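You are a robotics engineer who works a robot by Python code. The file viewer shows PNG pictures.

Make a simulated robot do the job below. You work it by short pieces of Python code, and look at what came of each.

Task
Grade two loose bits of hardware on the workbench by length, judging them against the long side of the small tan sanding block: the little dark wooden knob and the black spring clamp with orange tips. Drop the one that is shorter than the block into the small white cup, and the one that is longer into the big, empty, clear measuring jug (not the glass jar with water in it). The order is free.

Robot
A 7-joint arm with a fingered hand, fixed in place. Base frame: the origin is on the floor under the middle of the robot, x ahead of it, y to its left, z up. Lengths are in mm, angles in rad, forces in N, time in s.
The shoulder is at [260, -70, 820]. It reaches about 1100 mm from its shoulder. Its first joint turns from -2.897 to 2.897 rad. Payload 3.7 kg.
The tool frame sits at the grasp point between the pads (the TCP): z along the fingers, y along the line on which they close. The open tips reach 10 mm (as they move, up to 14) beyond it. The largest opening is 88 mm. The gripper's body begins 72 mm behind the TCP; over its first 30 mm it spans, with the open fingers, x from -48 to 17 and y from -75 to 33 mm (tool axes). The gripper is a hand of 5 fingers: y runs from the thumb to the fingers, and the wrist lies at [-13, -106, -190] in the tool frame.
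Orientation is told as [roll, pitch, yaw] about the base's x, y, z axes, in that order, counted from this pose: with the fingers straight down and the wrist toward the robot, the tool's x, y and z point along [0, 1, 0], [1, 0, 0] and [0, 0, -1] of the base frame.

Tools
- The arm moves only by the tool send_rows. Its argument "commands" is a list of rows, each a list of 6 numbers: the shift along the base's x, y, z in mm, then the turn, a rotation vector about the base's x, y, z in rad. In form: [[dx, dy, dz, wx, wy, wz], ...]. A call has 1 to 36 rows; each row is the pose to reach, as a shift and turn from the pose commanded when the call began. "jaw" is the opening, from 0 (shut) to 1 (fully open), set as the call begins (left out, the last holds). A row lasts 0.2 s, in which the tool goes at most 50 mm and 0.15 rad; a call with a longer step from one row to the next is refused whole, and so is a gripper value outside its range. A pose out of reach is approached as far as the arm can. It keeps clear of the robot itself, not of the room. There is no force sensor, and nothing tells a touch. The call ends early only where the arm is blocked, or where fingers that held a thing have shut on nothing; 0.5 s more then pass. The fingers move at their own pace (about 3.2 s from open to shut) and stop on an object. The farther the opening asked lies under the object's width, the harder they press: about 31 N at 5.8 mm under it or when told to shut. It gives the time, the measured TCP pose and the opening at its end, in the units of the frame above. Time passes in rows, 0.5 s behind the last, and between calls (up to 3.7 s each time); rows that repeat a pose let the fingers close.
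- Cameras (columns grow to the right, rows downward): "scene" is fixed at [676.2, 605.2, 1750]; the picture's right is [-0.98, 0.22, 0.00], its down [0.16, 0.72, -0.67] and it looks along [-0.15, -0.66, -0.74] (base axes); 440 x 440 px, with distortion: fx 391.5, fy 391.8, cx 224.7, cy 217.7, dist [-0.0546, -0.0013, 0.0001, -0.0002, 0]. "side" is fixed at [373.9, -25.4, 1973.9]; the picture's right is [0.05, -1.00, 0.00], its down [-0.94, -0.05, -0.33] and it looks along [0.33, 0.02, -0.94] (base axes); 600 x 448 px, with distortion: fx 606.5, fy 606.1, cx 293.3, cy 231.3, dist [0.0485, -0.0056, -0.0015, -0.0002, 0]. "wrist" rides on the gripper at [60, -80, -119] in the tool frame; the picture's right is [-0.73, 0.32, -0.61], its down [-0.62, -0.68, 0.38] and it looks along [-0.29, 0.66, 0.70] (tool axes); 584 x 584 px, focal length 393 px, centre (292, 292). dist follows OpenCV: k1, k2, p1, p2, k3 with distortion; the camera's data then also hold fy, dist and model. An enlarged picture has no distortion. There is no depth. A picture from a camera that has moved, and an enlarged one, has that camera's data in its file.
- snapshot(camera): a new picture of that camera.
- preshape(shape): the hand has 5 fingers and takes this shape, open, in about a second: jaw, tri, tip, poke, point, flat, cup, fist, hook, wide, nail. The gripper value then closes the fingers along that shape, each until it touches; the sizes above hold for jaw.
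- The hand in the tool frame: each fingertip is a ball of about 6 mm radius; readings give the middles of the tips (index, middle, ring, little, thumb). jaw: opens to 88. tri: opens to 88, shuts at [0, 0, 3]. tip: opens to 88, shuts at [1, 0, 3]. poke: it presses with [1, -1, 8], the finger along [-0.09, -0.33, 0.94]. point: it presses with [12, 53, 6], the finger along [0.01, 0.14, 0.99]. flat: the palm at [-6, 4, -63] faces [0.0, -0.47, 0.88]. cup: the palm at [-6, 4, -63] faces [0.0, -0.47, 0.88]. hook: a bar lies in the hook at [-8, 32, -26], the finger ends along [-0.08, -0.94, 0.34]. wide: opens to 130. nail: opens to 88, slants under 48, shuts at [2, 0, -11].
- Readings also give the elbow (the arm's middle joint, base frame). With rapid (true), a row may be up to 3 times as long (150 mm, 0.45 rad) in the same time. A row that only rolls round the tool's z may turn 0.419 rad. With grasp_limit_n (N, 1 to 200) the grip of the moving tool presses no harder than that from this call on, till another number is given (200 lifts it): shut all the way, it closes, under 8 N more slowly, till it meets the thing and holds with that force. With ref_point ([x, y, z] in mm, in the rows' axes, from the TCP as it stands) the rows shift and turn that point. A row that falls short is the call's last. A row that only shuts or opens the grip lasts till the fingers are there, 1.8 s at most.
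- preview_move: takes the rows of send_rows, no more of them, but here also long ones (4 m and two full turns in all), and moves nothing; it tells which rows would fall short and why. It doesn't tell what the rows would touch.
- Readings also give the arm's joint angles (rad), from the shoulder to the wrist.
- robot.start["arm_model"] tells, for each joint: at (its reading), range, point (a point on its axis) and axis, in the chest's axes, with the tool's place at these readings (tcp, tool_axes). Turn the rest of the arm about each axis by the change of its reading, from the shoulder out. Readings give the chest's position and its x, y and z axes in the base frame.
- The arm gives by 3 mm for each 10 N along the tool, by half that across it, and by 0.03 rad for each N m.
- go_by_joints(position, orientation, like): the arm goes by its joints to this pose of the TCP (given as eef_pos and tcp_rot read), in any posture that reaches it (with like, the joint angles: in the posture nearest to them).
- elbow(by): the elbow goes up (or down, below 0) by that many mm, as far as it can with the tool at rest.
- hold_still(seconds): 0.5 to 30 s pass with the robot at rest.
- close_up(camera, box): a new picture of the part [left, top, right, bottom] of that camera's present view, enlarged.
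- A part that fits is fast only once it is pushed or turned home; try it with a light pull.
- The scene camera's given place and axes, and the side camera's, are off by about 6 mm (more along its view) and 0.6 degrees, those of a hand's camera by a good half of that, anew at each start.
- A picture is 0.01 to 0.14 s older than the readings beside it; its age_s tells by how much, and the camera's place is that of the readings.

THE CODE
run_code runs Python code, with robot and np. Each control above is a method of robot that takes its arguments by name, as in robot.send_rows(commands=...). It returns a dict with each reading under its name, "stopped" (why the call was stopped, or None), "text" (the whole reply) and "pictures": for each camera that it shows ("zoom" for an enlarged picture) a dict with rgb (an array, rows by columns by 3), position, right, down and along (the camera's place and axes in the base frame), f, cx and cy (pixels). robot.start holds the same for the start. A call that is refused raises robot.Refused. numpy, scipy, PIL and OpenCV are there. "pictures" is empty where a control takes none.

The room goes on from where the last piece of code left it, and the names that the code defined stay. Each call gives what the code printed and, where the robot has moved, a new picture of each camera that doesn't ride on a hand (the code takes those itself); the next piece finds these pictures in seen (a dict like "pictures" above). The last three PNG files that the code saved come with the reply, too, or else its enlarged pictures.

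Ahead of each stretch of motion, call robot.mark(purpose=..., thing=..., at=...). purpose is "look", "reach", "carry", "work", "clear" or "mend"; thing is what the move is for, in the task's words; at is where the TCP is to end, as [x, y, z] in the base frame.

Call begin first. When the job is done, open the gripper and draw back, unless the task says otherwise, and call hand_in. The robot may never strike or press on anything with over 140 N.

Request:
begin()

```text
The code runs in /workdir/runs/start0.
t: 0.0
eef_pos: [370.2, 269.1, 1298.0]
tcp_rot: [0.001, 0.0, 0.001]
grip_width: 87.6
shape: jaw
fingertips: [[4.9, 48.9, 2.8], [-8.7, 49.8, 1.8], [-21.9, 49.6, 0.1], [-35.7, 48.1, -16.1], [0.8, -50.1, 0.8]]
joint angles: [-0.215, -0.346, 0.822, 1.335, -0.302, 1.698, 0.96]
elbow: [124.5, -67.3, 1269.3]
chest position: [259.0, -0.2, 819.1]
chest axes: [[1.0, -0.0002, -0.0006], [0.0002, 1.0, 0.0], [0.0006, 0.0, 1.0]]
at 0 s; pictures: scene, side
```

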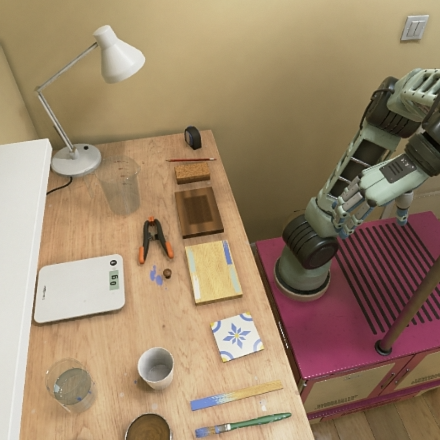

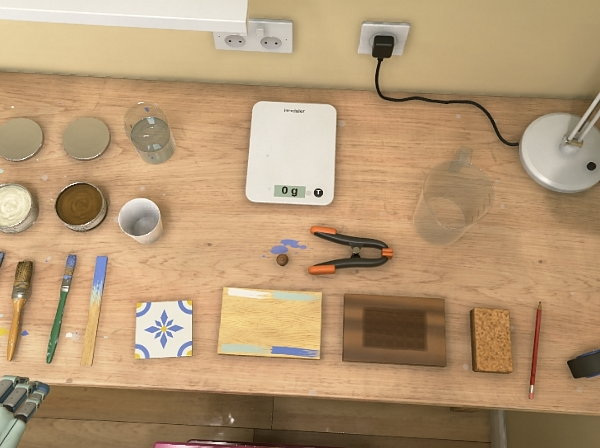

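```python
from PIL import Image
print(robot.start.keys())
print(robot.start['arm_model'])
for k,p in robot.start['pictures'].items():
    print(k,{a:b for a,b in p.items() if a!='rgb'})
Z={}
def cu(name,cam,box):
    r=robot.close_up(camera=cam,box=box)
    p=r['pictures']['zoom']; Z[name]=p
    Image.fromarray(p['rgb']).save(name+'.png')
    print(name,p['rgb'].shape,{a:b for a,b in p.items() if a!='rgb'})
    return p
cu('s1','side',[260,190,410,310])
cu('c1','scene',[115,205,195,295])
cu('s2','side',[390,125,530,265])
```

```text
dict_keys(['stopped', 'text', 't', 'eef_pos', 'tcp_rot', 'grip_width', 'shape', 'fingertips', 'joint angles', 'elbow', 'chest position', 'chest axes', 'pictures', 'arm_model'])
{'at': [-0.21555, -0.34558, 0.82292, 1.33465, -0.30159, 1.69873, 0.95993], 'range': [[-2.86234, 2.86234], [-1.46608, 2.05949], [-2.56563, 2.56563], [0.03491, 2.56563], [-2.86234, 2.86234], [-2.00713, 2.00713], [-3.00197, 3.00197]], 'point': [[-0.4, -70.0, -159.5], [-0.5, -70.0, 0.5], [-46.9, -80.2, 132.1], [-135.5, -68.1, 448.9], [-103.6, 28.1, 543.7], [2.6, 256.5, 668.7], [44.7, 256.5, 612.8]], 'axis': [[0.0006, 0.0, -1.0], [-0.2138, 0.9769, -0.0001], [-0.3315, -0.0725, 0.9407], [-0.8191, 0.5169, -0.2488], [0.3776, 0.8123, 0.4444], [-0.6539, 0.5738, -0.4932], [0.6021, -0.0001, -0.7984]], 'slides': [False, False, False, False, False, False, False], 'tcp': [108.6, 269.1, 478.9], 'tool_axes': [[0.0002, 1.0, 0.0], [1.0, -0.0002, 0.0003], [0.0003, 0.0, -1.0]]}
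scene {'position': array([ 676.2,  605.2, 1750. ]), 'right': array([-0.9759,  0.2183,  0.    ]), 'down': array([ 0.1616,  0.7223, -0.6724]), 'along': array([-0.1468, -0.6562, -0.7402]), 'f': 391.5, 'cx': 224.7, 'cy': 217.7, 'fy': 391.8, 'dist': array([-0.0546, -0.0013,  0.0001, -0.0002,  0.    ]), 'model': 'radial', 'age_s': 0.038}
wrist {'position': array([ 290.3,  328.2, 1417.9]), 'right': array([ 0.3221, -0.7262,  0.6074]), 'down': array([-0.6827, -0.6227, -0.3822]), 'along': array([ 0.6558, -0.2916, -0.6963]), 'f': 392.7, 'cx': 292.0, 'cy': 292.0, 'age_s': 0.041}
side {'position': array([ 373.9,  -25.4, 1973.9]), 'right': array([ 0.0507, -0.9987,  0.    ]), 'down': array([-0.9425, -0.0478, -0.3306]), 'along': array([ 0.3302,  0.0168, -0.9438]), 'f': 606.5, 'cx': 293.3, 'cy': 231.3, 'fy': 606.1, 'dist': array([ 0.0485, -0.0056, -0.0015, -0.0002,  0.    ]), 'model': 'radial', 'age_s': 0.042}
s1 (447, 600, 3) {'position': array([ 373.9,  -25.4, 1973.9]), 'right': array([ 0.0507, -0.9987,  0.    ]), 'down': array([-0.9425, -0.0478, -0.3306]), 'along': array([ 0.3302,  0.0168, -0.9438]), 'f': 2257.6, 'cx': 145.0, 'cy': 153.7, 'age_s': 0.042}
c1 (440, 440, 3) {'position': array([ 676.2,  605.2, 1750. ]), 'right': array([-0.9759,  0.2183,  0.    ]), 'down': array([ 0.1616,  0.7223, -0.6724]), 'along': array([-0.1468, -0.6562, -0.7402]), 'f': 1905.0, 'cx': 560.9, 'cy': 61.8, 'age_s': 0.038}
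s2 (447, 600, 3) {'position': array([ 373.9,  -25.4, 1973.9]), 'right': array([ 0.0507, -0.9987,  0.    ]), 'down': array([-0.9425, -0.0478, -0.3306]), 'along': array([ 0.3302,  0.0168, -0.9438]), 'f': 1940.7, 'cx': -230.4, 'cy': 339.0, 'age_s': 0.042}
at 0 s; pictures: s1.png, c1.png, s2.png
```

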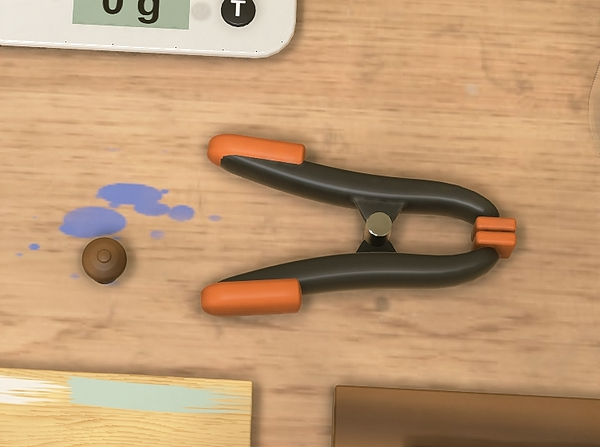

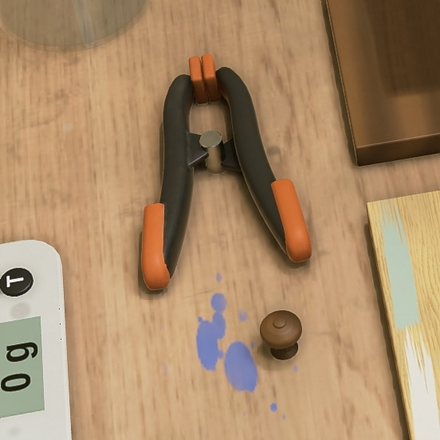

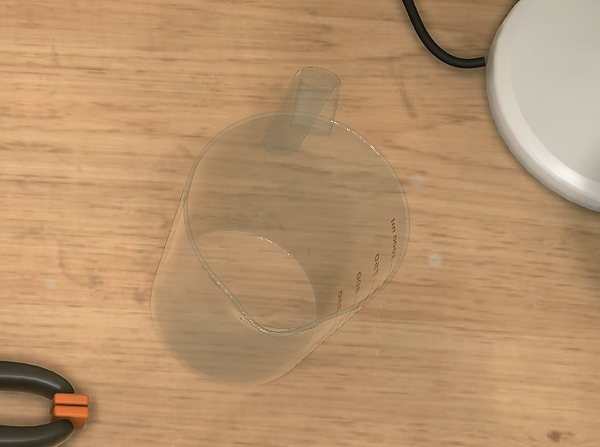

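```python
cu('c2','scene',[80,140,160,220])
cu('c3','scene',[120,330,195,405])
cu('s3','side',[90,170,190,270])
```

```text
c2 (440, 440, 3) {'position': array([ 676.2,  605.2, 1750. ]), 'right': array([-0.9759,  0.2183,  0.    ]), 'down': array([ 0.1616,  0.7223, -0.6724]), 'along': array([-0.1468, -0.6562, -0.7402]), 'f': 2119.5, 'cx': 790.9, 'cy': 425.9, 'age_s': 0.038}
c3 (440, 440, 3) {'position': array([ 676.2,  605.2, 1750. ]), 'right': array([-0.9759,  0.2183,  0.    ]), 'down': array([ 0.1616,  0.7223, -0.6724]), 'along': array([-0.1468, -0.6562, -0.7402]), 'f': 2221.4, 'cx': 606.5, 'cy': -640.2, 'age_s': 0.038}
s3 (447, 600, 3) {'position': array([ 373.9,  -25.4, 1973.9]), 'right': array([ 0.0507, -0.9987,  0.    ]), 'down': array([-0.9425, -0.0478, -0.3306]), 'along': array([ 0.3302,  0.0168, -0.9438]), 'f': 2713.6, 'cx': 982.8, 'cy': 273.6, 'age_s': 0.042}
at 0 s; pictures: c2.png, c3.png, s3.png
```

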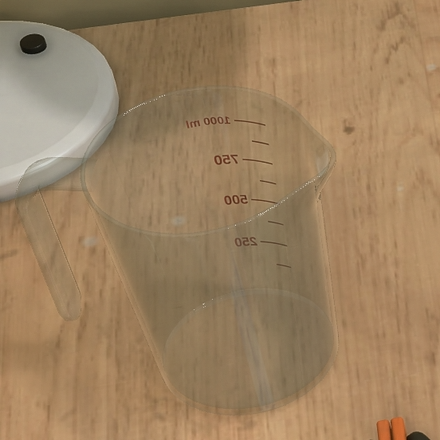

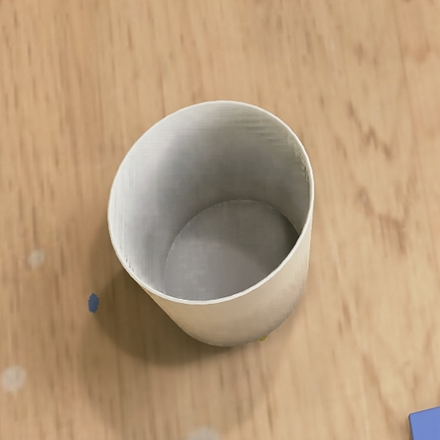

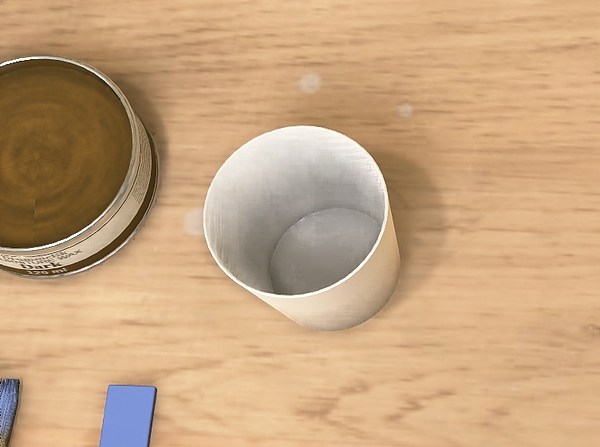

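```python
cu('c4','scene',[155,145,245,240])
cu('s4','side',[420,280,540,390])
Image.fromarray(robot.start['pictures']['wrist']['rgb']).save('w0.png')
```

```text
c4 (440, 440, 3) {'position': array([ 676.2,  605.2, 1750. ]), 'right': array([-0.9759,  0.2183,  0.    ]), 'down': array([ 0.1616,  0.7223, -0.6724]), 'along': array([-0.1468, -0.6562, -0.7402]), 'f': 1810.0, 'cx': 334.5, 'cy': 336.8, 'age_s': 0.038}
s4 (447, 600, 3) {'position': array([ 373.9,  -25.4, 1973.9]), 'right': array([ 0.0507, -0.9987,  0.    ]), 'down': array([-0.9425, -0.0478, -0.3306]), 'along': array([ 0.3302,  0.0168, -0.9438]), 'f': 2469.3, 'cx': -455.3, 'cy': -197.5, 'age_s': 0.042}
at 0 s; pictures: c4.png, s4.png, w0.png
```

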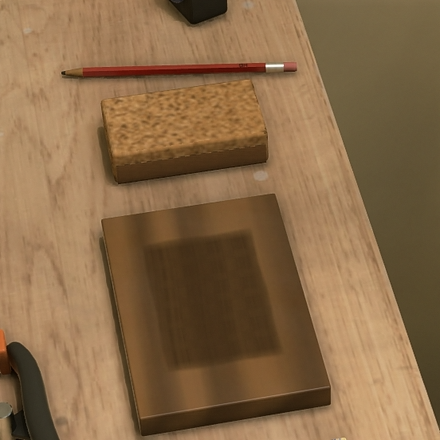

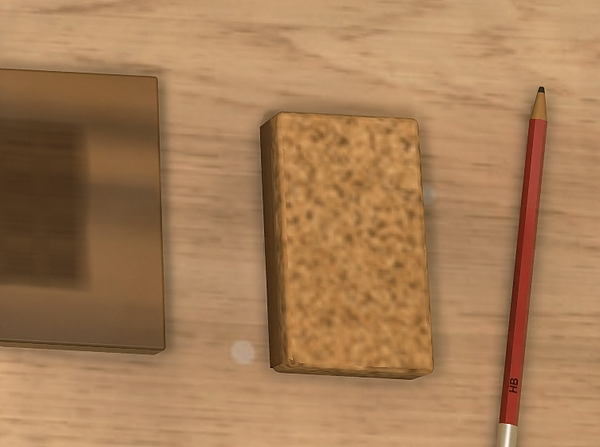

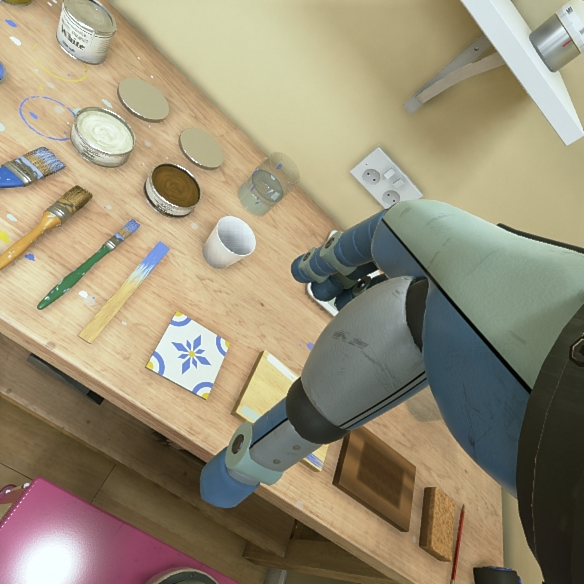

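```python
import cv2
np.set_printoptions(precision=1,suppress=True)
def ray(p,uv):
    x=(uv[0]-p['cx'])/p['f']; y=(uv[1]-p['cy'])/p.get('fy',p['f'])
    if 'dist' in p:
        K=np.array([[p['f'],0,p['cx']],[0,p['fy'],p['cy']],[0,0,1]])
        x,y=cv2.undistortPoints(np.array([[uv]],float),K,np.array(p['dist']))[0,0]
    d=x*np.array(p['right'])+y*np.array(p['down'])+np.array(p['along'])
    return np.array(p['position'],float),d/np.linalg.norm(d)
def tri(*obs):
    A=np.zeros((3,3));b=np.zeros(3);R=[]
    for p,uv in obs:
        o,d=ray(Z[p] if isinstance(p,str) else p,uv);M=np.eye(3)-np.outer(d,d);A+=M;b+=M@o;R.append((o,M))
    X=np.linalg.solve(A,b)
    return X,np.array([np.linalg.norm(M@(X-o)) for o,M in R])
def onz(p,uv,z):
    o,d=ray(Z[p] if isinstance(p,str) else p,uv);return o+d*(z-o[2])/d[2]
def proj(p,X):
    p=Z[p] if isinstance(p,str) else p
    v=np.array(X,float)-p['position'];z=v@p['along']
    return np.stack([p['cx']+p['f']*(v@p['right'])/z,p['cy']+p['f']*(v@p['down'])/z],-1)
Z['w0']=robot.start['pictures']['wrist'];Z['S']=robot.start['pictures']['side'];Z['C']=robot.start['pictures']['scene']
print('knob top',tri(('s1',(104,255)),('c1',(280,322))))
print('pivot top',tri(('s1',(378,224)),('c1',(210.5,139))))
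print('paint dot',tri(('s1',(34,246.5)),('c1',(274,407))))
print('paint dot2',tri(('s1',(181,213)),('c1',(218.5,301))))
print('paint dot3',tri(('s1',(215,218)),('c1',(220,276))))
print('spot',tri(('s4',(243,351)),('c4',(261,176))))
print('pencil tip',tri(('s4',(542,87)),('c4',(61,73))))
print('block',tri(('s4',(277,113)),('c4',(111,158))),tri(('s4',(288,366)),('c4',(267,139))),tri(('s4',(417,119)),('c4',(101,100))),tri(('s4',(433,372)),('c4',(252,81))))
print('spot cup',tri(('s3',(310,83)),('c3',(13,379))),tri(('s3',(406,110)),('c3',(37,258))))
print('spout',tri(('s2',(271,335)),('c2',(335,152))))
print('jugspot',tri(('s2',(435,260)),('c2',(179,221))),tri(('s2',(418,181)),('c2',(90,242))))
```

```text
knob top (array([694.1,  10.5, 909.7]), array([1.6, 1.6]))
pivot top (array([ 717.3, -124. ,  909.7]), array([2., 2.]))
paint dot (array([704.1,  46.7, 886. ]), array([1.8, 1.8]))
paint dot2 (array([725.4, -26.5, 887.1]), array([2.1, 2.1]))
paint dot3 (array([723.3, -43.7, 886.7]), array([1.7, 1.7]))
spot (array([ 520.2, -322. ,  883.9]), array([1.5, 1.5]))
pencil tip (array([ 643.7, -460. ,  887.8]), array([2., 2.]))
block (array([ 621.3, -334.8,  909.2]), array([2.5, 2.5])) (array([ 512.3, -335.1,  905.5]), array([1.9, 1.9])) (array([ 620.5, -394.7,  911.6]), array([1.8, 1.8])) (array([ 512. , -394.9,  909.4]), array([1.4, 1.4]))
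spot cup (array([829.3, 290.5, 886.3]), array([1.9, 1.9])) (array([818.6, 247.3, 886. ]), array([1.7, 1.7]))
spout (array([ 720.5, -266.7, 1033.5]), array([2.3, 2.3]))
jugspot (array([ 827.6, -405.1,  884.4]), array([1.7, 1.7])) (array([ 880. , -398.3,  883.7]), array([2., 2.]))
at 0 s; pictures: none, as the robot has not moved
```

```python
from scipy.optimize import least_squares
def fitcirc(obs,x0):
    def f(x):
        return [np.linalg.norm(onz(p,uv,x[2])[:2]-x[:2])-x[3] for p,L in obs for uv in L]
    s=least_squares(f,x0);return s.x,np.abs(s.fun).max()
cuprim=[('s3',[(305,125),(204,215),(387,200),(283,297),(240,146),(364,149),(365,262),(230,272)]),('c3',[(222,101),(108,220),(314,190),(200,303),(150,129),(284,124),(285,263),(130,274)])]
print('cup',fitcirc(cuprim,[760,260,970,38]))
jugrim=[('s2',[(290,112),(409,215),(185,200),(215,138),(372,146),(390,272),(345,310),(195,252)]),('c2',[(82,175),(205,87),(130,109),(170,235),(110,221),(270,101),(240,218)])]
print('jug',fitcirc(jugrim,[780,-300,1030,58]))
print('jug base',fitcirc([('s2',[(152,305),(236,385),(180,365),(290,366)]),('c2',[(240,415),(339,335),(170,385),(310,388)])],[780,-300,885,48]))
for n,uv,z in [('h1 end',(208,150),900),('h2 end',(201,297),900),('jaw tip',(516,231),903),('pivot',(378,224),909),('out1 pivot',(380,177),900),('out2 pivot',(378,288),895),('out1',(440,181),900),('out2',(440,288),895),('o1',(305,144),900),('o2',(300,311),895),('o1e',(225,134),900),('o2e',(215,315),895),('knobL',(81.5,259),902),('knobR',(127,259),902)]:
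    print(n,onz('s1',uv,z))
print('pad',tri(('s1',(515,219)),('c1',(190,57))),tri(('s1',(476,245)),('c1',(217,80))))
print('orange',tri(('s1',(302,150)),('c1',(152,206))),tri(('s1',(298,288)),('c1',(281,183))))
print('knob base',onz('c1',(284.5,349),886),onz('c1',(271,349),886),onz('c1',(298,349),886))
print('shelf',tri(('S',(275,21)),('C',(52,150))), tri(('S',(275,21)),('C',(49,139))))
cu('k1','side',[270,248,295,273]);cu('k2','scene',[158,264,177,283]);cu('l1','scene',[0,10,200,210])
```

```text
cup (array([744.9, 268.6, 955.6,  36.6]), np.float64(2.0163606296821754))
jug (array([ 791.5, -282.9, 1029.9,   58.2]), np.float64(4.130021943999743))
jug base (array([ 790.3, -281.5,  889.6,   50. ]), np.float64(2.65216924844556))
h1 end [753.2 -37.9 900. ]
h2 end [676.3 -37.7 900. ]
jaw tip [ 717.3 -192.4  903. ]
pivot [ 715.5 -123.4  909. ]
out1 pivot [ 743.2 -124.8  900. ]
out2 pivot [ 686.7 -125.2  895. ]
out1 [ 742.6 -154.9  900. ]
out2 [ 688.3 -155.9  895. ]
o1 [758.9 -86.7 900. ]
o2 [673.  -86.9 895. ]
o1e [762.2 -46.1 900. ]
o2e [668.8 -45.  895. ]
knobL [692.2  22.3 902. ]
knobR [693.3  -0.2 902. ]
pad (array([ 723.4, -191.7,  908.8]), array([1.7, 1.7])) (array([ 709.8, -172.8,  905.6]), array([1.6, 1.6]))
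orange (array([754.8, -85.4, 906.4]), array([1.4, 1.4])) (array([682.4, -85.3, 907.4]), array([1.3, 1.3]))
knob base [695.9  10.8 886. ] [703.    9.2 886. ] [688.8  12.4 886. ]
shelf (array([ 855.7,   23.9, 1346.1]), array([10., 10.])) (array([ 849.9,   21.6, 1362.8]), array([4., 4.]))
k1 (447, 600, 3) {'position': array([ 373.9,  -25.4, 1973.9]), 'right': array([ 0.1, -1. ,  0. ]), 'down': array([-0.9, -0. , -0.3]), 'along': array([ 0.3,  0. , -0.9]), 'f': 9404.4, 'cx': 467.1, 'cy': -229.9, 'age_s': 0.042}
k2 (440, 440, 3) {'position': array([ 676.2,  605.2, 1750. ]), 'right': array([-1. ,  0.2,  0. ]), 'down': array([ 0.2,  0.7, -0.7]), 'along': array([-0.1, -0.7, -0.7]), 'f': 5891.6, 'cx': 1082.7, 'cy': -621.2, 'age_s': 0.038}
l1 (440, 440, 3) {'position': array([ 676.2,  605.2, 1750. ]), 'right': array([-1. ,  0.2,  0. ]), 'down': array([ 0.2,  0.7, -0.7]), 'along': array([-0.1, -0.7, -0.7]), 'f': 826.6, 'cx': 492.1, 'cy': 455.4, 'age_s': 0.038}
at 0 s; pictures: k1.png, k2.png, l1.png
```

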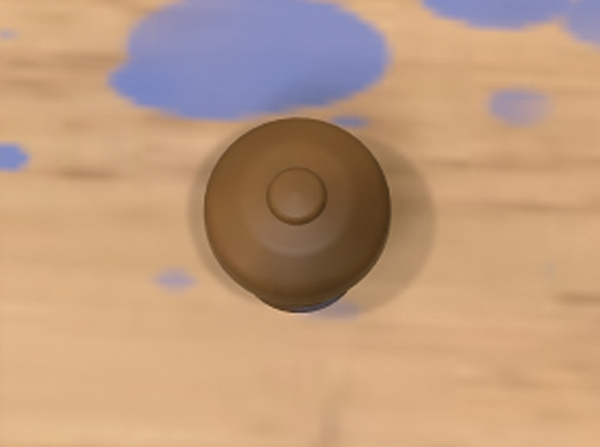

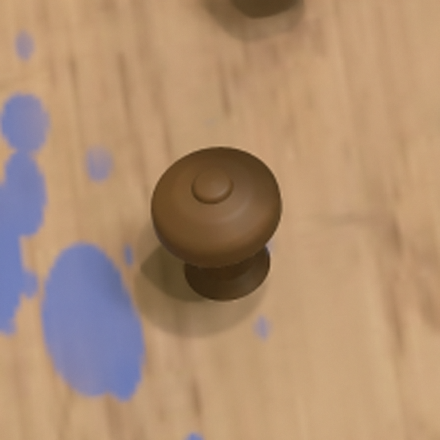

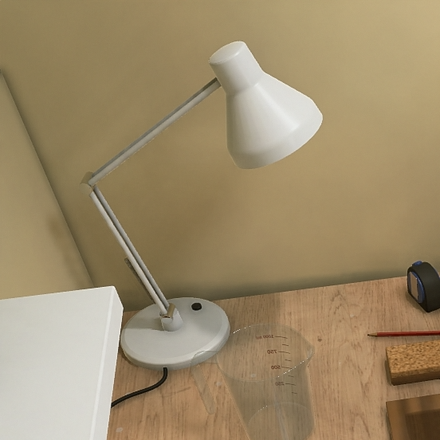

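```python
print('lamp base',tri(('S',(592,166)),('l1',(197,306))), onz('S',(565,155),905))
for y in (-350,-400,-450,-500,-550,-600):
    out=[]
    for uv in [(277,140),(228,55),(90,182),(322,115)]:
        o,d=ray(Z['l1'],uv);X=o+d*(y-o[1])/d[1];out.append((X,proj('S',X),proj('w0',X)))
    print(y,out[0],out[2][:2])
cu('h1','scene',[320,120,440,250]);cu('h2','side',[0,360,100,448]);cu('l2','side',[480,60,600,200])
```

```text
lamp base (array([ 909.5, -571.1,  907.4]), array([1.6, 1.6])) [ 930.2 -522.9  905. ]
-350 (array([ 720.2, -350. , 1282.7]), array([565.6, 165.7]), array([667.6, 415.5])) (array([ 938., -350., 1256.]), array([542.6,  34.3]))
-400 (array([ 722.5, -400. , 1258.2]), array([596.3, 174.1]), array([661.5, 434. ])) (array([ 951.7, -400. , 1230.2]), array([569.3,  39.1]))
-450 (array([ 724.8, -450. , 1233.8]), array([625.3, 181.9]), array([656. , 450.5])) (array([ 965.5, -450. , 1204.3]), array([594.4,  43.7]))
-500 (array([ 727.1, -500. , 1209.3]), array([652.6, 189.4]), array([651. , 465.4])) (array([ 979.2, -500. , 1178.5]), array([618. ,  48.1]))
-550 (array([ 729.4, -550. , 1184.9]), array([678.5, 196.4]), array([646.5, 478.9])) (array([ 992.9, -550. , 1152.6]), array([640.3,  52.1]))
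-600 (array([ 731.7, -600. , 1160.4]), array([703. , 203.1]), array([642.4, 491.2])) (array([1006.6, -600. , 1126.8]), array([661.2,  56. ]))
h1 (440, 440, 3) {'position': array([ 676.2,  605.2, 1750. ]), 'right': array([-1. ,  0.2,  0. ]), 'down': array([ 0.2,  0.7, -0.7]), 'along': array([-0.1, -0.7, -0.7]), 'f': 1298.8, 'cx': -303.7, 'cy': 330.8, 'age_s': 0.038}
h2 (447, 600, 3) {'position': array([ 373.9,  -25.4, 1973.9]), 'right': array([ 0.1, -1. ,  0. ]), 'down': array([-0.9, -0. , -0.3]), 'along': array([ 0.3,  0. , -0.9]), 'f': 3096.5, 'cx': 1528.1, 'cy': -650.8, 'age_s': 0.042}
l2 (447, 600, 3) {'position': array([ 373.9,  -25.4, 1973.9]), 'right': array([ 0.1, -1. ,  0. ]), 'down': array([-0.9, -0. , -0.3]), 'along': array([ 0.3,  0. , -0.9]), 'f': 1948.8, 'cx': -394.8, 'cy': 545.4, 'age_s': 0.042}
at 0 s; pictures: h1.png, h2.png, l2.png
```

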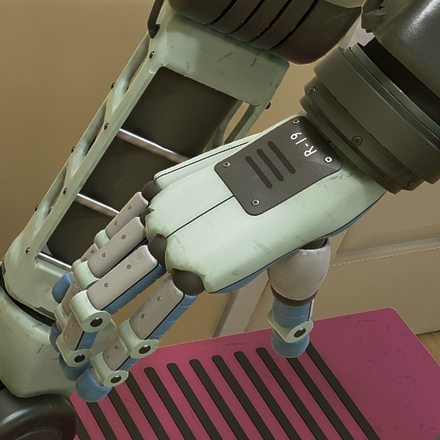

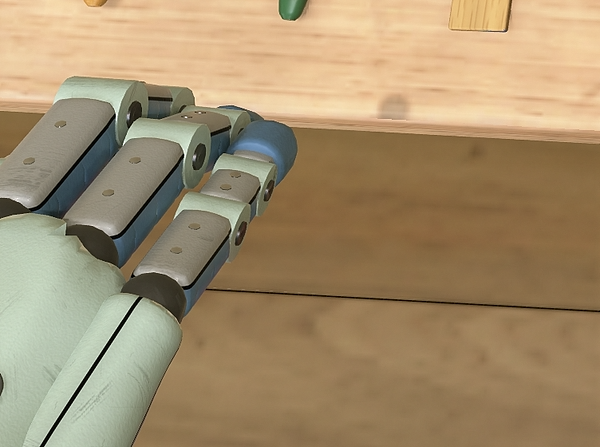

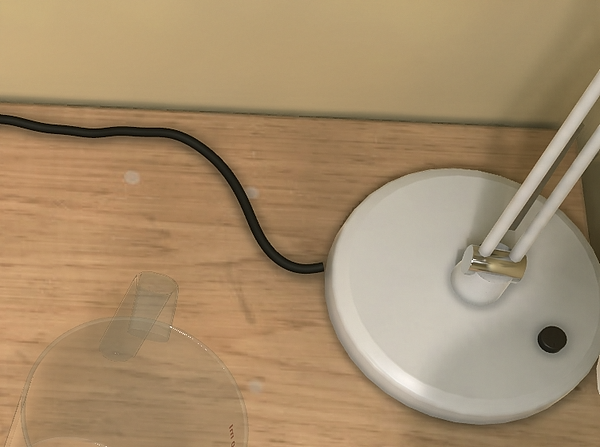

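```python
from scipy.spatial.transform import Rotation as Rot, Slerp
o1,d1=ray(Z['l2'],(487,250));_,d2=ray(Z['l2'],(600,80));n=np.cross(d1,d2)
for uv in [(165,312),(90,188)]:
    o,d=ray(Z['l1'],uv);print('lamp arm',o+d*((o1-o)@n)/(d@n))
cu('l3','side',[560,150,600,210])
cu('w0a','wrist',[140,200,330,400])
cu('s5','side',[120,275,330,375])
cu('c5','scene',[180,235,280,370])
```

```text
lamp arm [ 950.8 -522.4  939.8]
lamp arm [ 988.8 -524.3 1157.3]
l3 (447, 600, 3) {'position': array([ 373.9,  -25.4, 1973.9]), 'right': array([ 0.1, -1. ,  0. ]), 'down': array([-0.9, -0. , -0.3]), 'along': array([ 0.3,  0. , -0.9]), 'f': 4552.6, 'cx': -1723.7, 'cy': 603.1, 'age_s': 0.042}
w0a (584, 584, 3) {'position': array([ 290.3,  328.2, 1417.9]), 'right': array([ 0.3, -0.7,  0.6]), 'down': array([-0.7, -0.6, -0.4]), 'along': array([ 0.7, -0.3, -0.7]), 'f': 1146.8, 'cx': 458.4, 'cy': 268.6, 'age_s': 0.041}
s5 (447, 600, 3) {'position': array([ 373.9,  -25.4, 1973.9]), 'right': array([ 0.1, -1. ,  0. ]), 'down': array([-0.9, -0. , -0.3]), 'along': array([ 0.3,  0. , -0.9]), 'f': 1738.8, 'cx': 494.7, 'cy': -45.1, 'age_s': 0.042}
c5 (440, 440, 3) {'position': array([ 676.2,  605.2, 1750. ]), 'right': array([-1. ,  0.2,  0. ]), 'down': array([ 0.2,  0.7, -0.7]), 'along': array([-0.1, -0.7, -0.7]), 'f': 1263.2, 'cx': 202.5, 'cy': -55.9, 'age_s': 0.038}
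at 0 s; pictures: w0a.png, s5.png, c5.png
```

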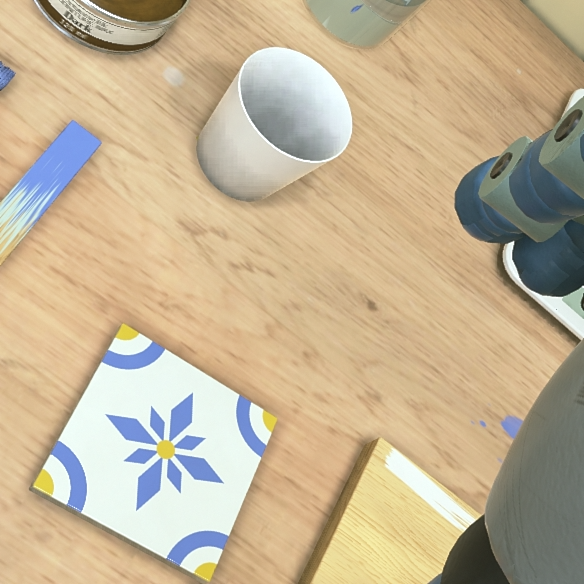

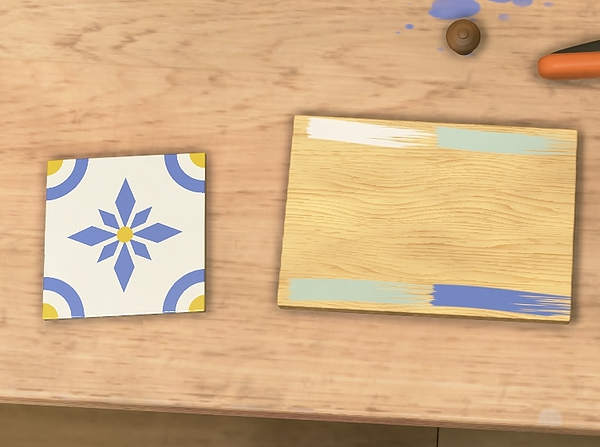

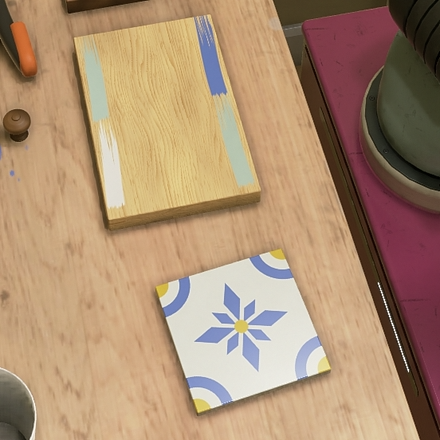

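```python
np.set_printoptions(precision=2,suppress=True)
def camof(n):
    p=Z[n]
    if np.allclose(p['position'],Z['S']['position']):return 0
    if np.allclose(p['position'],Z['C']['position']):return 1
    return 2
def corr(n,x):
    p=dict(Z[n]);c=x[6*camof(n):6*camof(n)+6]
    R=np.stack([p['right'],p['down'],p['along']],1)
    p['position']=p['position']+R@c[:3];R=R@Rot.from_rotvec(c[3:]*1e-3).as_matrix()
    p['right'],p['down'],p['along']=R.T;return p
PT={'dot':([('s1',(34,246.5)),('c1',(274,407)),('w0a',(483,424)),('s5',(409,26.5)),('c5',(12,173))],1),
'dot2':([('s1',(181,213)),('c1',(218.5,301))],1),
'dot3':([('s1',(215,218)),('c1',(220,276))],1),
'spot':([('s4',(243,351)),('c4',(261,176))],1),
'sc1':([('s3',(310,83)),('c3',(13,379))],1),'sc2':([('s3',(406,110)),('c3',(37,258))],1),
'sj1':([('s2',(435,260)),('c2',(179,221))],1),'sj2':([('s2',(418,181)),('c2',(90,242))],1),
'tile':([('s5',(125,234.5)),('c5',(241.5,326)),('w0a',(165.5,449))],0),
't1':([('s5',(47.5,161)),('c5',(197,413)),('w0a',(123,323))],0),
't2':([('s5',(204.5,153)),('c5',(156,286)),('w0a',(277.5,417))],0),
't3':([('s5',(204.5,311)),('c5',(282,249.5)),('w0a',(210,581))],0),
't4':([('s5',(43,318.5)),('c5',(330.5,369.5)),('w0a',(33,486))],0),
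'b1':([('s5',(295.5,115.5)),('c5',(108,222)),('w0a',(381,438))],0),
'knob':([('s1',(104,255)),('c1',(280,322))],0),
'pivot':([('s1',(378,224)),('c1',(210.5,139))],0)}
def BA(extra=None):
    names=list(PT);x0=np.r_[np.zeros(18),885,np.concatenate([tri(*PT[k][0])[0] for k in names])]
    def f(x):
        r=list(x[:18]/np.array([4,4,7,7,7,7]*2+[2,2,4,4,4,4]));C={}
        for i,k in enumerate(names):
            X=x[19+3*i:22+3*i]
            for n,uv in PT[k][0]:
                if n not in C:C[n]=corr(n,x)
                s=max(1.0,0.3*Z[n]['f']/np.linalg.norm(x0[19+3*i:22+3*i]-Z[n]['position']))
                r+=list((proj(C[n],X)-uv)/s)
            if PT[k][1]:r.append((X[2]-x[18])/0.3)
        if extra:r+=list(extra(x))
        return np.array(r)
    s=least_squares(f,x0);sd=np.sqrt(np.diag(np.linalg.inv(s.jac.T@s.jac)))
    print('cams',s.x[:18].reshape(3,6),'table',s.x[18],sd[18],'maxres',np.abs(s.fun).max())
    P={k:s.x[19+3*i:22+3*i] for i,k in enumerate(names)}
    for k in('knob','pivot'):i=names.index(k);print(k,P[k],sd[19+3*i:22+3*i])
    return s.x,P
XB,PP=BA()
AM=robot.start['arm_model'];CH=np.array(robot.start['chest position'])
R0=np.array([[0,1,0],[1,0,0],[0,0,-1.]]).T
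def fk(q):
    R=np.eye(3);t=np.zeros(3);pts=[]
    for i in range(7):
        a=np.array(AM['axis'][i]);p=np.array(AM['point'][i]);pts.append(R@p+t+CH)
        Ri=Rot.from_rotvec(a/np.linalg.norm(a)*(q[i]-AM['at'][i])).as_matrix()
        t=t+R@(p-Ri@p);R=R@Ri
    return R@np.array(AM['tcp'])+t+CH,R@np.array(AM['tool_axes']).T,np.array(pts)
RG=np.array(AM['range'])
def ik(p,R,q0):
    def f(q):
        P,Rq,_=fk(q);return np.r_[P-p,300*Rot.from_matrix(Rq@(R.as_matrix()@R0).T).as_rotvec(),1.0*(q-q0)]
    s=least_squares(f,np.clip(q0,RG[:,0]+1e-3,RG[:,1]-1e-3),bounds=(RG[:,0],RG[:,1]));return s.x,np.abs(s.fun[:6]).max()
E=lambda r,p,y:Rot.from_euler('xyz',[r,p,y],degrees=True)
cmdP=np.array(robot.start['eef_pos'],float);cmdR=Rot.from_euler('xyz',robot.start['tcp_rot'])
def rows_of(poses):return [list(map(float,np.r_[np.array(p)-cmdP,(R*cmdR.inv()).as_rotvec()])) for p,R in poses]
plan=[([680,30,990],E(0,0,0)),([694,10,903],E(0,0,0)),([700,40,1000],E(0,0,0)),([745,268,1000],E(0,0,10)),([745,268,950],E(0,0,10)),([745,268,1000],E(0,0,10)),([716,-80,980],E(-10,0,0)),([716,-80,898],E(-10,0,0)),([716,-100,1100],E(20,0,-10)),([790,-283,1190],E(70,0,-70)),([790,-283,1060],E(70,0,-70))]
print(robot.preview_move(commands=rows_of(plan))['text'])
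q=np.array(AM['at'])
for p,R in plan:
    q,e=ik(np.array(p),R,q);pts=fk(q)[2];print(p,q,round(e,2),'elbow',pts[3].round(),'wrist',pts[5].round())
```

```text
cams [[ 1.93 -0.39  4.46  2.94  2.46 -0.65]
 [-1.36  0.96  3.54  1.15 -0.7   0.44]
 [-0.17 -0.23 -4.05  1.68  1.11  0.36]] table 883.2204634826957 6.457404286234556 maxres 1.1683338864245911
knob [697.27   6.56 907.33] [4.25 3.77 6.21]
pivot [ 720.44 -127.79  907.72] [4.54 4.71 6.24]
every row is in reach
fingertips at the last pose, as now bent (base frame): [[809.0, -328.0, 1064.0], [806.0, -330.0, 1051.0], [799.0, -333.0, 1039.0], [780.0, -337.0, 1032.0], [773.0, -236.0, 1060.0]]
[680, 30, 990] [-0.08 -0.25  0.15  2.17 -0.19  0.6   0.36] 0.01 elbow [ 181.  -70. 1281.] wrist [ 574.   17. 1180.]
[694, 10, 903] [-0.03 -0.16  0.15  2.31 -0.26  0.36  0.41] 0.0 elbow [ 226.  -65. 1287.] wrist [ 588.   -3. 1093.]
[700, 40, 1000] [-0.08 -0.21  0.17  2.11 -0.2   0.62  0.38] 0.0 elbow [ 201.  -67. 1284.] wrist [ 594.   27. 1190.]
[745, 268, 1000] [-0.38  0.1   0.32  1.79 -0.51  0.73  0.81] 0.0 elbow [ 334.  -26. 1280.] wrist [ 643.  237. 1190.]
[745, 268, 950] [-0.4   0.13  0.3   1.88 -0.59  0.64  0.91] 0.0 elbow [ 346.  -20. 1277.] wrist [ 643.  237. 1140.]
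[745, 268, 1000] [-0.38  0.1   0.32  1.79 -0.51  0.73  0.81] 0.0 elbow [ 334.  -26. 1280.] wrist [ 643.  237. 1190.]
[716, -80, 980] [-0.23 -0.19 -0.17  2.15 -0.38  0.57  0.25] 0.0 elbow [ 212.  -88. 1285.] wrist [ 610.  -59. 1169.]
[716, -80, 898] [-0.18 -0.12 -0.14  2.29 -0.52  0.36  0.41] 0.0 elbow [ 246.  -78. 1288.] wrist [ 610.  -59. 1087.]
[716, -100, 1100] [-0.43 -0.27 -0.52  1.92  0.15  0.78  0.1 ] 0.01 elbow [ 184. -127. 1278.] wrist [ 598. -157. 1274.]
[790, -283, 1190] [ 0.   -0.21 -0.41  1.96  0.55  0.1   0.71] 0.01 elbow [ 200.  -87. 1284.] wrist [ 582. -246. 1243.]
[790, -283, 1060] [-0.67 -0.23 -1.02  2.21  0.19 -0.25  0.98] 0.01 elbow [ 212. -152. 1278.] wrist [ 582. -246. 1113.]
at 0 s; pictures: scene, side
```

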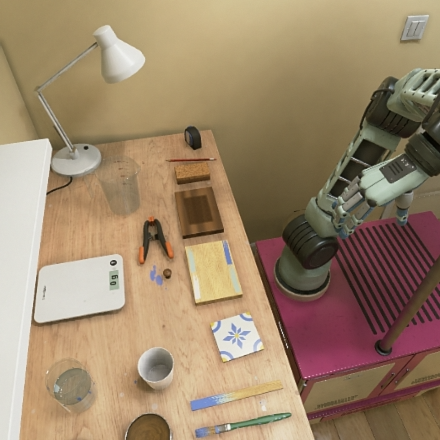

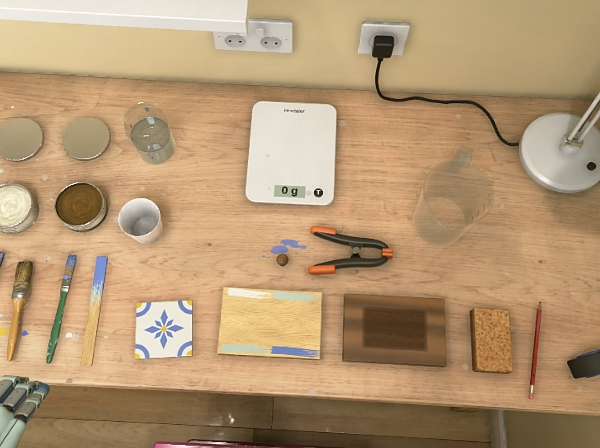

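```python
from scipy.interpolate import make_interp_spline, BSpline
def path(ctrl,Rend=None,vmax=38,wmax=0.11,rspan=(0,1),nmin=3):
    """smooth B-spline from the commanded pose through control points, eased at both ends"""
    C=np.array([cmdP]+[np.array(c,float) for c in ctrl]);k=min(2,len(C)-1)
    t=np.r_[np.zeros(k),np.linspace(0,1,len(C)-k+1),np.ones(k)]
    u=np.linspace(0,1,600);X=BSpline(t,C,k)(u);s=np.r_[0,np.cumsum(np.linalg.norm(np.diff(X,axis=0),axis=1))];s=s/s[-1]
    Rend=cmdR if Rend is None else Rend;w=(Rend*cmdR.inv()).as_rotvec()
    for n in range(nmin,37):
        tt=(np.arange(n)+.5)/n;v=np.minimum(1,np.minimum(tt,1-tt)/0.28);e=np.cumsum(v)/v.sum()
        P=np.stack([np.interp(e,s,X[:,i]) for i in range(3)],1)
        g=np.clip((e-rspan[0])/(rspan[1]-rspan[0]),0,1)
        if np.linalg.norm(np.diff(np.vstack([cmdP,P]),axis=0),axis=1).max()<=vmax and np.diff(np.r_[0,g]).max()*np.linalg.norm(w)<=wmax:break
    return [(P[i],Rot.from_rotvec(w*g[i])*cmdR) for i in range(n)]
def go(poses,**kw):
    global cmdP,cmdR,last
    last=robot.send_rows(commands=rows_of(poses),**kw)
    cmdP,cmdR=np.array(poses[-1][0],float),poses[-1][1]
    print(len(poses),'rows; stopped:',last['stopped']);print(last['text']);return last
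def snap(name,cam):
    r=robot.snapshot(camera=cam);p=r['pictures'][cam];Z[name]=p;Image.fromarray(p['rgb']).save(name+'.png');return r
def cu(name,cam,box):
    r=robot.close_up(camera=cam,box=[int(b) for b in box]);p=r['pictures']['zoom'];Z[name]=p;Image.fromarray(p['rgb']).save(name+'.png');return p
robot.mark(purpose='reach',thing='little dark wooden knob',at=[697,7,903])
r=robot.preshape(shape='tri');print(r['text'])
go(path([[655,35,1060],[686,10,960]],E(0,0,0),vmax=42),jaw=0.58)
H1=last
snap('w1','wrist');cu('c6','scene',[110,170,250,310]);cu('s6','side',[230,190,400,320])
```

```text
t: 0.9
eef_pos: [369.9, 269.5, 1298.4]
tcp_rot: [0.001, 0.002, 0.001]
grip_width: 86.2
shape: tri
fingertips: [[6.5, 49.6, 1.8], [-6.8, 50.2, 2.9], [-21.5, -7.3, -40.9], [-30.9, -7.2, -46.8], [0.8, -50.1, 0.8]]
joint angles: [-0.215, -0.344, 0.826, 1.332, -0.302, 1.702, 0.96]
elbow: [127.7, -68.0, 1269.5]
chest position: [259.0, -0.2, 819.1]
chest axes: [[1.0, 0.0, -0.0006], [0.0, 1.0, 0.0], [0.0006, 0.0, 1.0]]
18 rows; stopped: None
t: 5.5
eef_pos: [684.4, 11.5, 961.7]
tcp_rot: [0.001, 0.002, 0.001]
grip_width: 51.8
shape: tri
fingertips: [[6.6, 30.5, 2.5], [-6.7, 32.2, 2.9], [-21.4, -5.2, -46.2], [-30.5, -5.7, -52.1], [-0.2, -31.8, 3.2]]
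joint angles: [-0.243, -0.236, -0.023, 2.229, -0.271, 0.531, 0.408]
elbow: [196.3, -86.7, 1283.7]
joints allow a turn about the tool's z of: [2.618, -2.967]
chest position: [259.2, -0.4, 819.1]
chest axes: [[1.0, 0.0, -0.0008], [0.0, 1.0, 0.0003], [0.0008, -0.0003, 1.0]]
at 6 s; pictures: scene, side, w1.png, c6.png, s6.png
```

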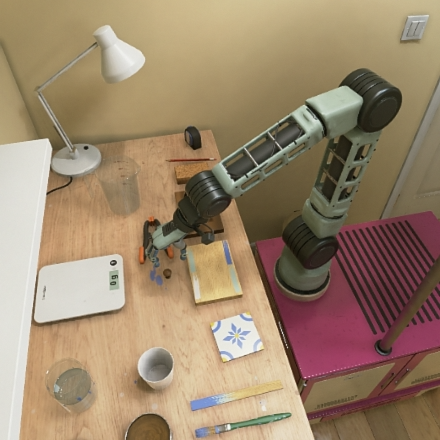

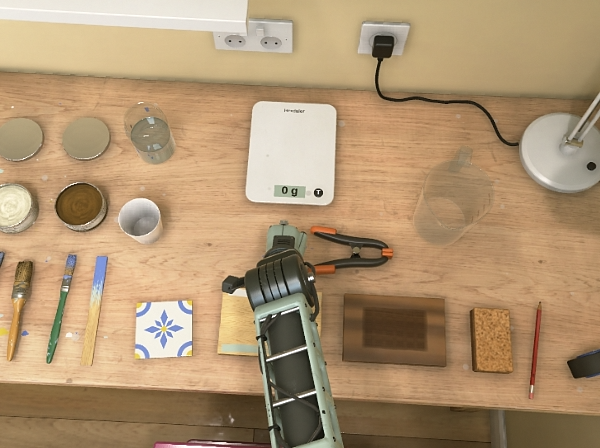

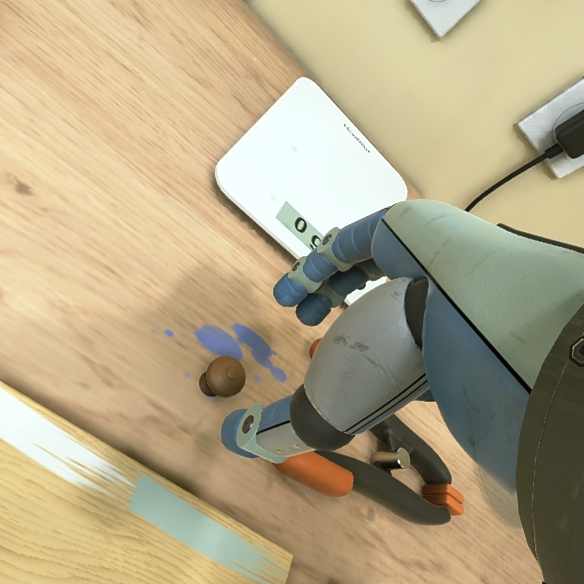

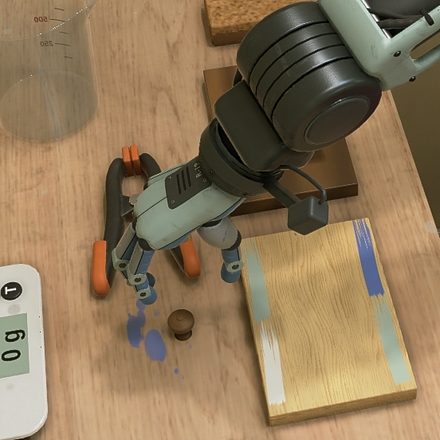

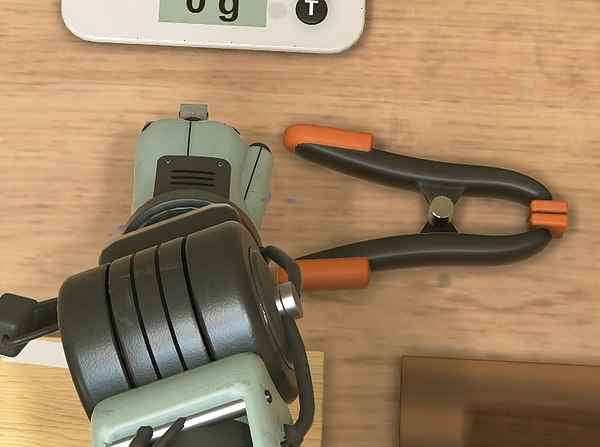

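```python
cu('w1a','wrist',[140,265,340,465]);cu('c7','scene',[135,230,200,295]);cu('w1b','wrist',[265,380,469,584])
def tips(r):
    R=Rot.from_euler('xyz',r['tcp_rot']).as_matrix()@R0
    return np.array(r['eef_pos'])+np.array(r['fingertips'])@R.T
r=robot.snapshot(camera='wrist');print(r['text'],r['pictures']['wrist']['position'],Z['w1']['position'],Z['w1a']['position'])
T=tips(r if 'eef_pos' in r else H1);print(T,proj('c7',T),proj('w1a',T))
```

```text
taken [ 606.9   70.6 1079.4] [ 606.9   70.6 1079.4] [ 606.9   70.6 1079.4]
[[ 714.89   18.13  959.15]
 [ 716.6     4.84  958.73]
 [ 679.31   -9.95 1007.89]
 [ 678.83  -19.06 1013.78]
 [ 652.59   11.27  958.56]] [[153.6  228.61]
 [145.31 201.34]
 [226.71  70.11]
 [223.18  40.55]
 [319.57 184.79]] [[444.68 113.7 ]
 [509.95 160.24]
 [810.74 346.75]
 [913.07 386.77]
 [310.03 534.12]]
at 6 s; pictures: w1a.png, c7.png, w1b.png
```

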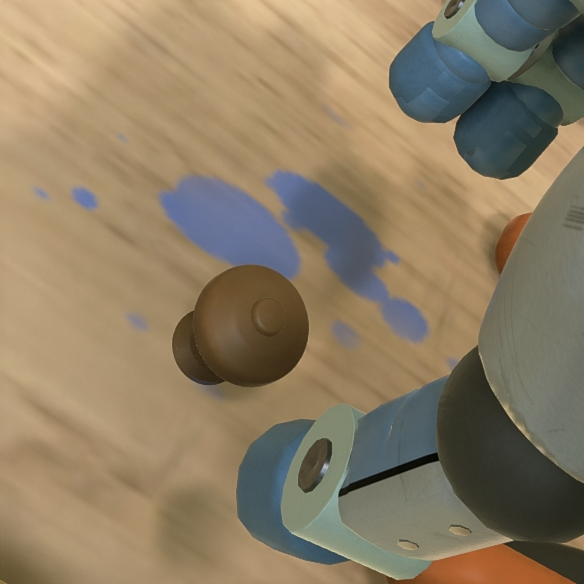

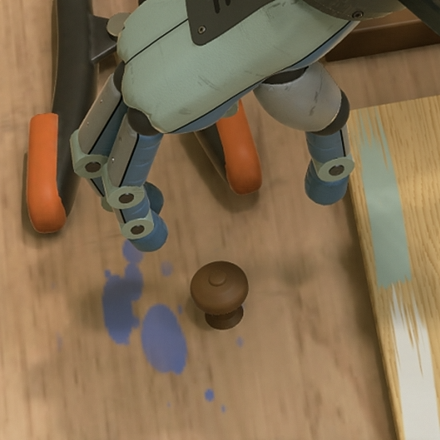

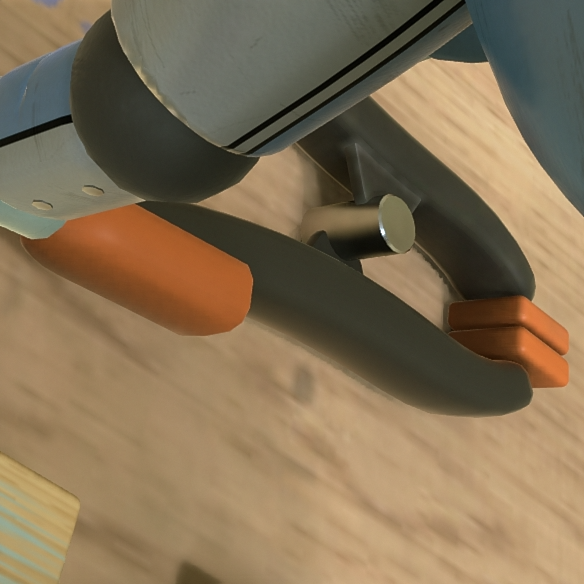

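```python
PT['dot'][0].extend([('w1a',(84.5,198)),('c7',(209.5,395))])
PT['dot2'][0].append(('w1a',(405,320)))
PT['dot4']=([('w1a',(137,321)),('k1',(177,279)),('k2',(263,327))],1)
PT['dot5']=([('w1a',(345,334)),('k1',(520,105)),('k2',(99,162))],1)
PT['knob']=([('k1',(297,195)),('k2',(212,184)),('w1a',(269,315.5))],0)
PT['pivot'][0].append(('w1b',(397.5,223)))
PT['b2']=([('w1b',(79,501)),('s1',(250,381)),('c1',(367,203))],0)
def extra(x):
    c=corr('c7',x);w=corr('w1a',x)
    TT=T.copy();TT[:2,0]+=2.3;TT[4,0]-=2.3
    return np.r_[(proj(c,TT[0])-(148,232))/4,(proj(c,TT[4])-(326,186))/4,(proj(w,TT[0])-(435,77))/12,(proj(w,TT[1])-(502,132))/12,(proj(w,TT[4])-(298,492))/14]
XB,PP=BA(extra)
for n in list(Z):
    if not n.endswith('_'):Z[n+'_']=corr(n,XB)
print('head centre',tri(('k1_',(297.5,211)),('k2_',(217,207)),('w1a_',(251,325.5))))
print('cup',fitcirc([(n+'_',L) for n,L in cuprim]+[('w0a_',[(275,47),(239,85),(352,125),(315,163),(265,135),(325,72)])],[760,260,970,38]))
print('jug',fitcirc([(n+'_',L) for n,L in jugrim],[780,-300,1030,58]))
print(extra(XB))
```

```text
cams [[  3.5   -0.47   2.59   1.96   0.26  -4.52]
 [  1.35   0.78   1.73   0.92  -2.43  -3.4 ]
 [  2.49   3.7  -10.05   6.87  -3.85   1.45]] table 882.2473455106266 1.7657436771633137 maxres 2.512124351205851
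knob [696.36   7.07 905.89] [0.93 1.12 1.75]
pivot [ 720.13 -127.3   906.52] [1.04 1.36 1.77]
head centre (array([696.3 ,   7.08, 899.07]), array([0.11, 0.06, 0.16]))
cup (array([746.3 , 266.25, 951.56,  36.59]), np.float64(1.9982920221796832))
jug (array([ 795.55, -286.29, 1026.67,   58.26]), np.float64(2.792636093808177))
[ 0.07 -0.77  0.28 -0.63  0.25  0.75 -0.2  -0.11 -0.11  0.41]
at 6 s; pictures: none, as the robot has not moved
```

```python
def tcp_from_cam(p):
    Rc=np.stack([p['right'],p['down'],p['along']],1);w=Z['w0']
    Rc0=np.stack([w['right'],w['down'],w['along']],1);Rt0=Rot.from_euler('xyz',robot.start['tcp_rot']).as_matrix()@R0
    Rt=Rc@Rc0.T@Rt0
    return p['position']-Rt@np.array([59.7,-80,-119.3]),Rt
P_,Rt=tcp_from_cam(Z['w1a']);print(P_,Rot.from_matrix(Rt@R0.T).as_euler('xyz')*1000)
T=P_+np.array(H1['fingertips'])@Rt.T
XB,PP=BA(extra)
for n in list(Z):
    if not n.endswith('_'):Z[n+'_']=corr(n,XB)
K,_=tri(('k1_',(297.5,211)),('k2_',(217,207)),('w1a_',(251,325.5)));print(K)
G=K+[0,0,2.5]
assert np.linalg.norm(G-[696.5,7,901])<4
robot.mark(purpose='reach',thing='little dark wooden knob',at=G.round(1).tolist())
go(path([[G[0],G[1],935],G],vmax=16))
snap('w2','wrist');cu('c8','scene',[135,235,200,300]);cu('w2a','wrist',[180,265,380,465])
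print(tcp_from_cam(Z['w2'])[0])
```

```text
[687.05  11.45 959.94] [ 3.36 -0.36  1.83]
cams [[ 3.4  -1.06  4.03  3.    0.44 -4.62]
 [-0.11  1.67  1.79  0.47 -3.08 -3.07]
 [ 2.42  2.59 -7.7   6.84 -4.16  1.34]] table 880.7110340340046 1.7692735877632197 maxres 1.9248230957309405
knob [698.71   7.1  904.39] [0.93 1.13 1.75]
pivot [ 722.51 -127.36  905.05] [1.04 1.36 1.77]
[698.65   7.11 897.56]
6 rows; stopped: None
t: 7.1
eef_pos: [698.0, 8.6, 901.6]
tcp_rot: [0.001, 0.002, 0.001]
grip_width: 51.8
shape: tri
fingertips: [[6.6, 30.5, 2.5], [-6.7, 32.2, 2.9], [-21.4, -5.2, -46.2], [-30.5, -5.7, -52.1], [-0.2, -31.8, 3.2]]
joint angles: [-0.197, -0.154, -0.002, 2.318, -0.339, 0.361, 0.475]
elbow: [231.2, -74.7, 1288.1]
joints allow a turn about the tool's z of: [2.618, 0.0]
chest position: [259.2, -0.4, 819.0]
chest axes: [[1.0, 0.0, -0.0009], [0.0, 1.0, 0.0002], [0.0009, -0.0002, 1.0]]
[696.66   8.33 900.33]
at 7 s; pictures: scene, side, w2.png, c8.png, w2a.png
```

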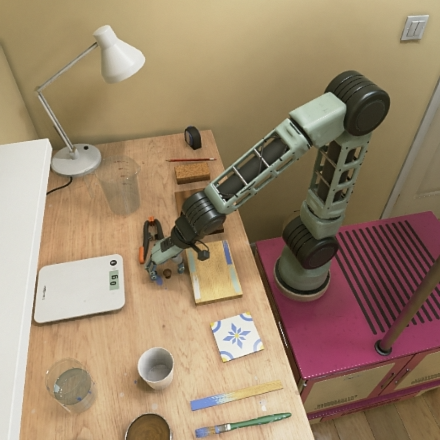

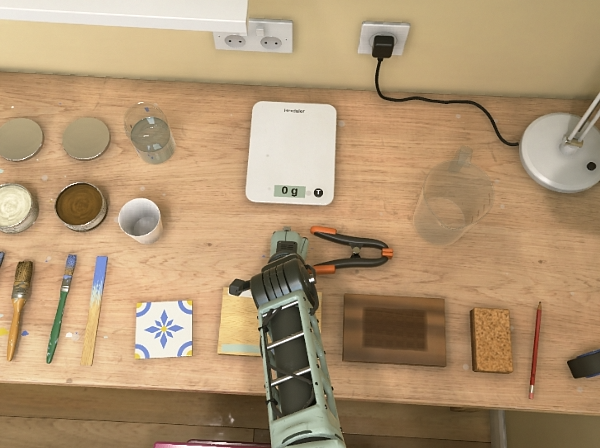

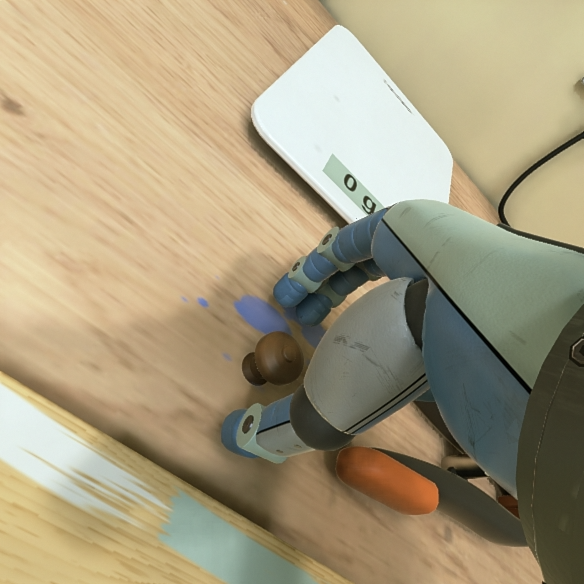

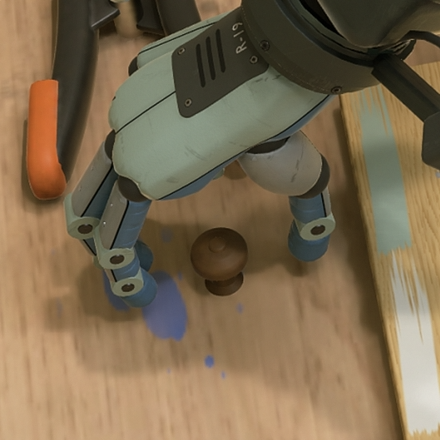

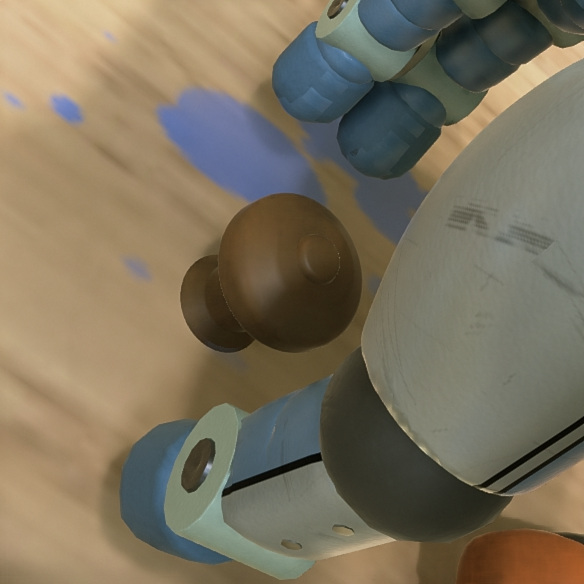

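```python
go([(cmdP,cmdR)],jaw=0.0,grasp_limit_n=10)
cu('c9','scene',[135,235,200,300]);cu('w3a','wrist',[180,265,380,465])
```

```text
1 rows; stopped: None
t: 9.4
eef_pos: [698.0, 8.6, 901.8]
tcp_rot: [0.001, 0.002, 0.001]
grip_width: 14.1
shape: tri
fingertips: [[6.9, 9.7, 3.4], [-6.2, 11.8, 2.8], [-21.1, -5.5, -51.0], [-31.2, -6.5, -55.2], [0.6, -13.5, 2.3]]
joint angles: [-0.197, -0.154, -0.002, 2.318, -0.337, 0.361, 0.475]
elbow: [231.2, -74.7, 1288.1]
joints allow a turn about the tool's z of: [2.618, 0.0]
chest position: [259.2, -0.4, 819.0]
chest axes: [[1.0, 0.0, -0.0009], [0.0, 1.0, 0.0002], [0.0009, -0.0002, 1.0]]
at 9 s; pictures: scene, side, c9.png, w3a.png
```

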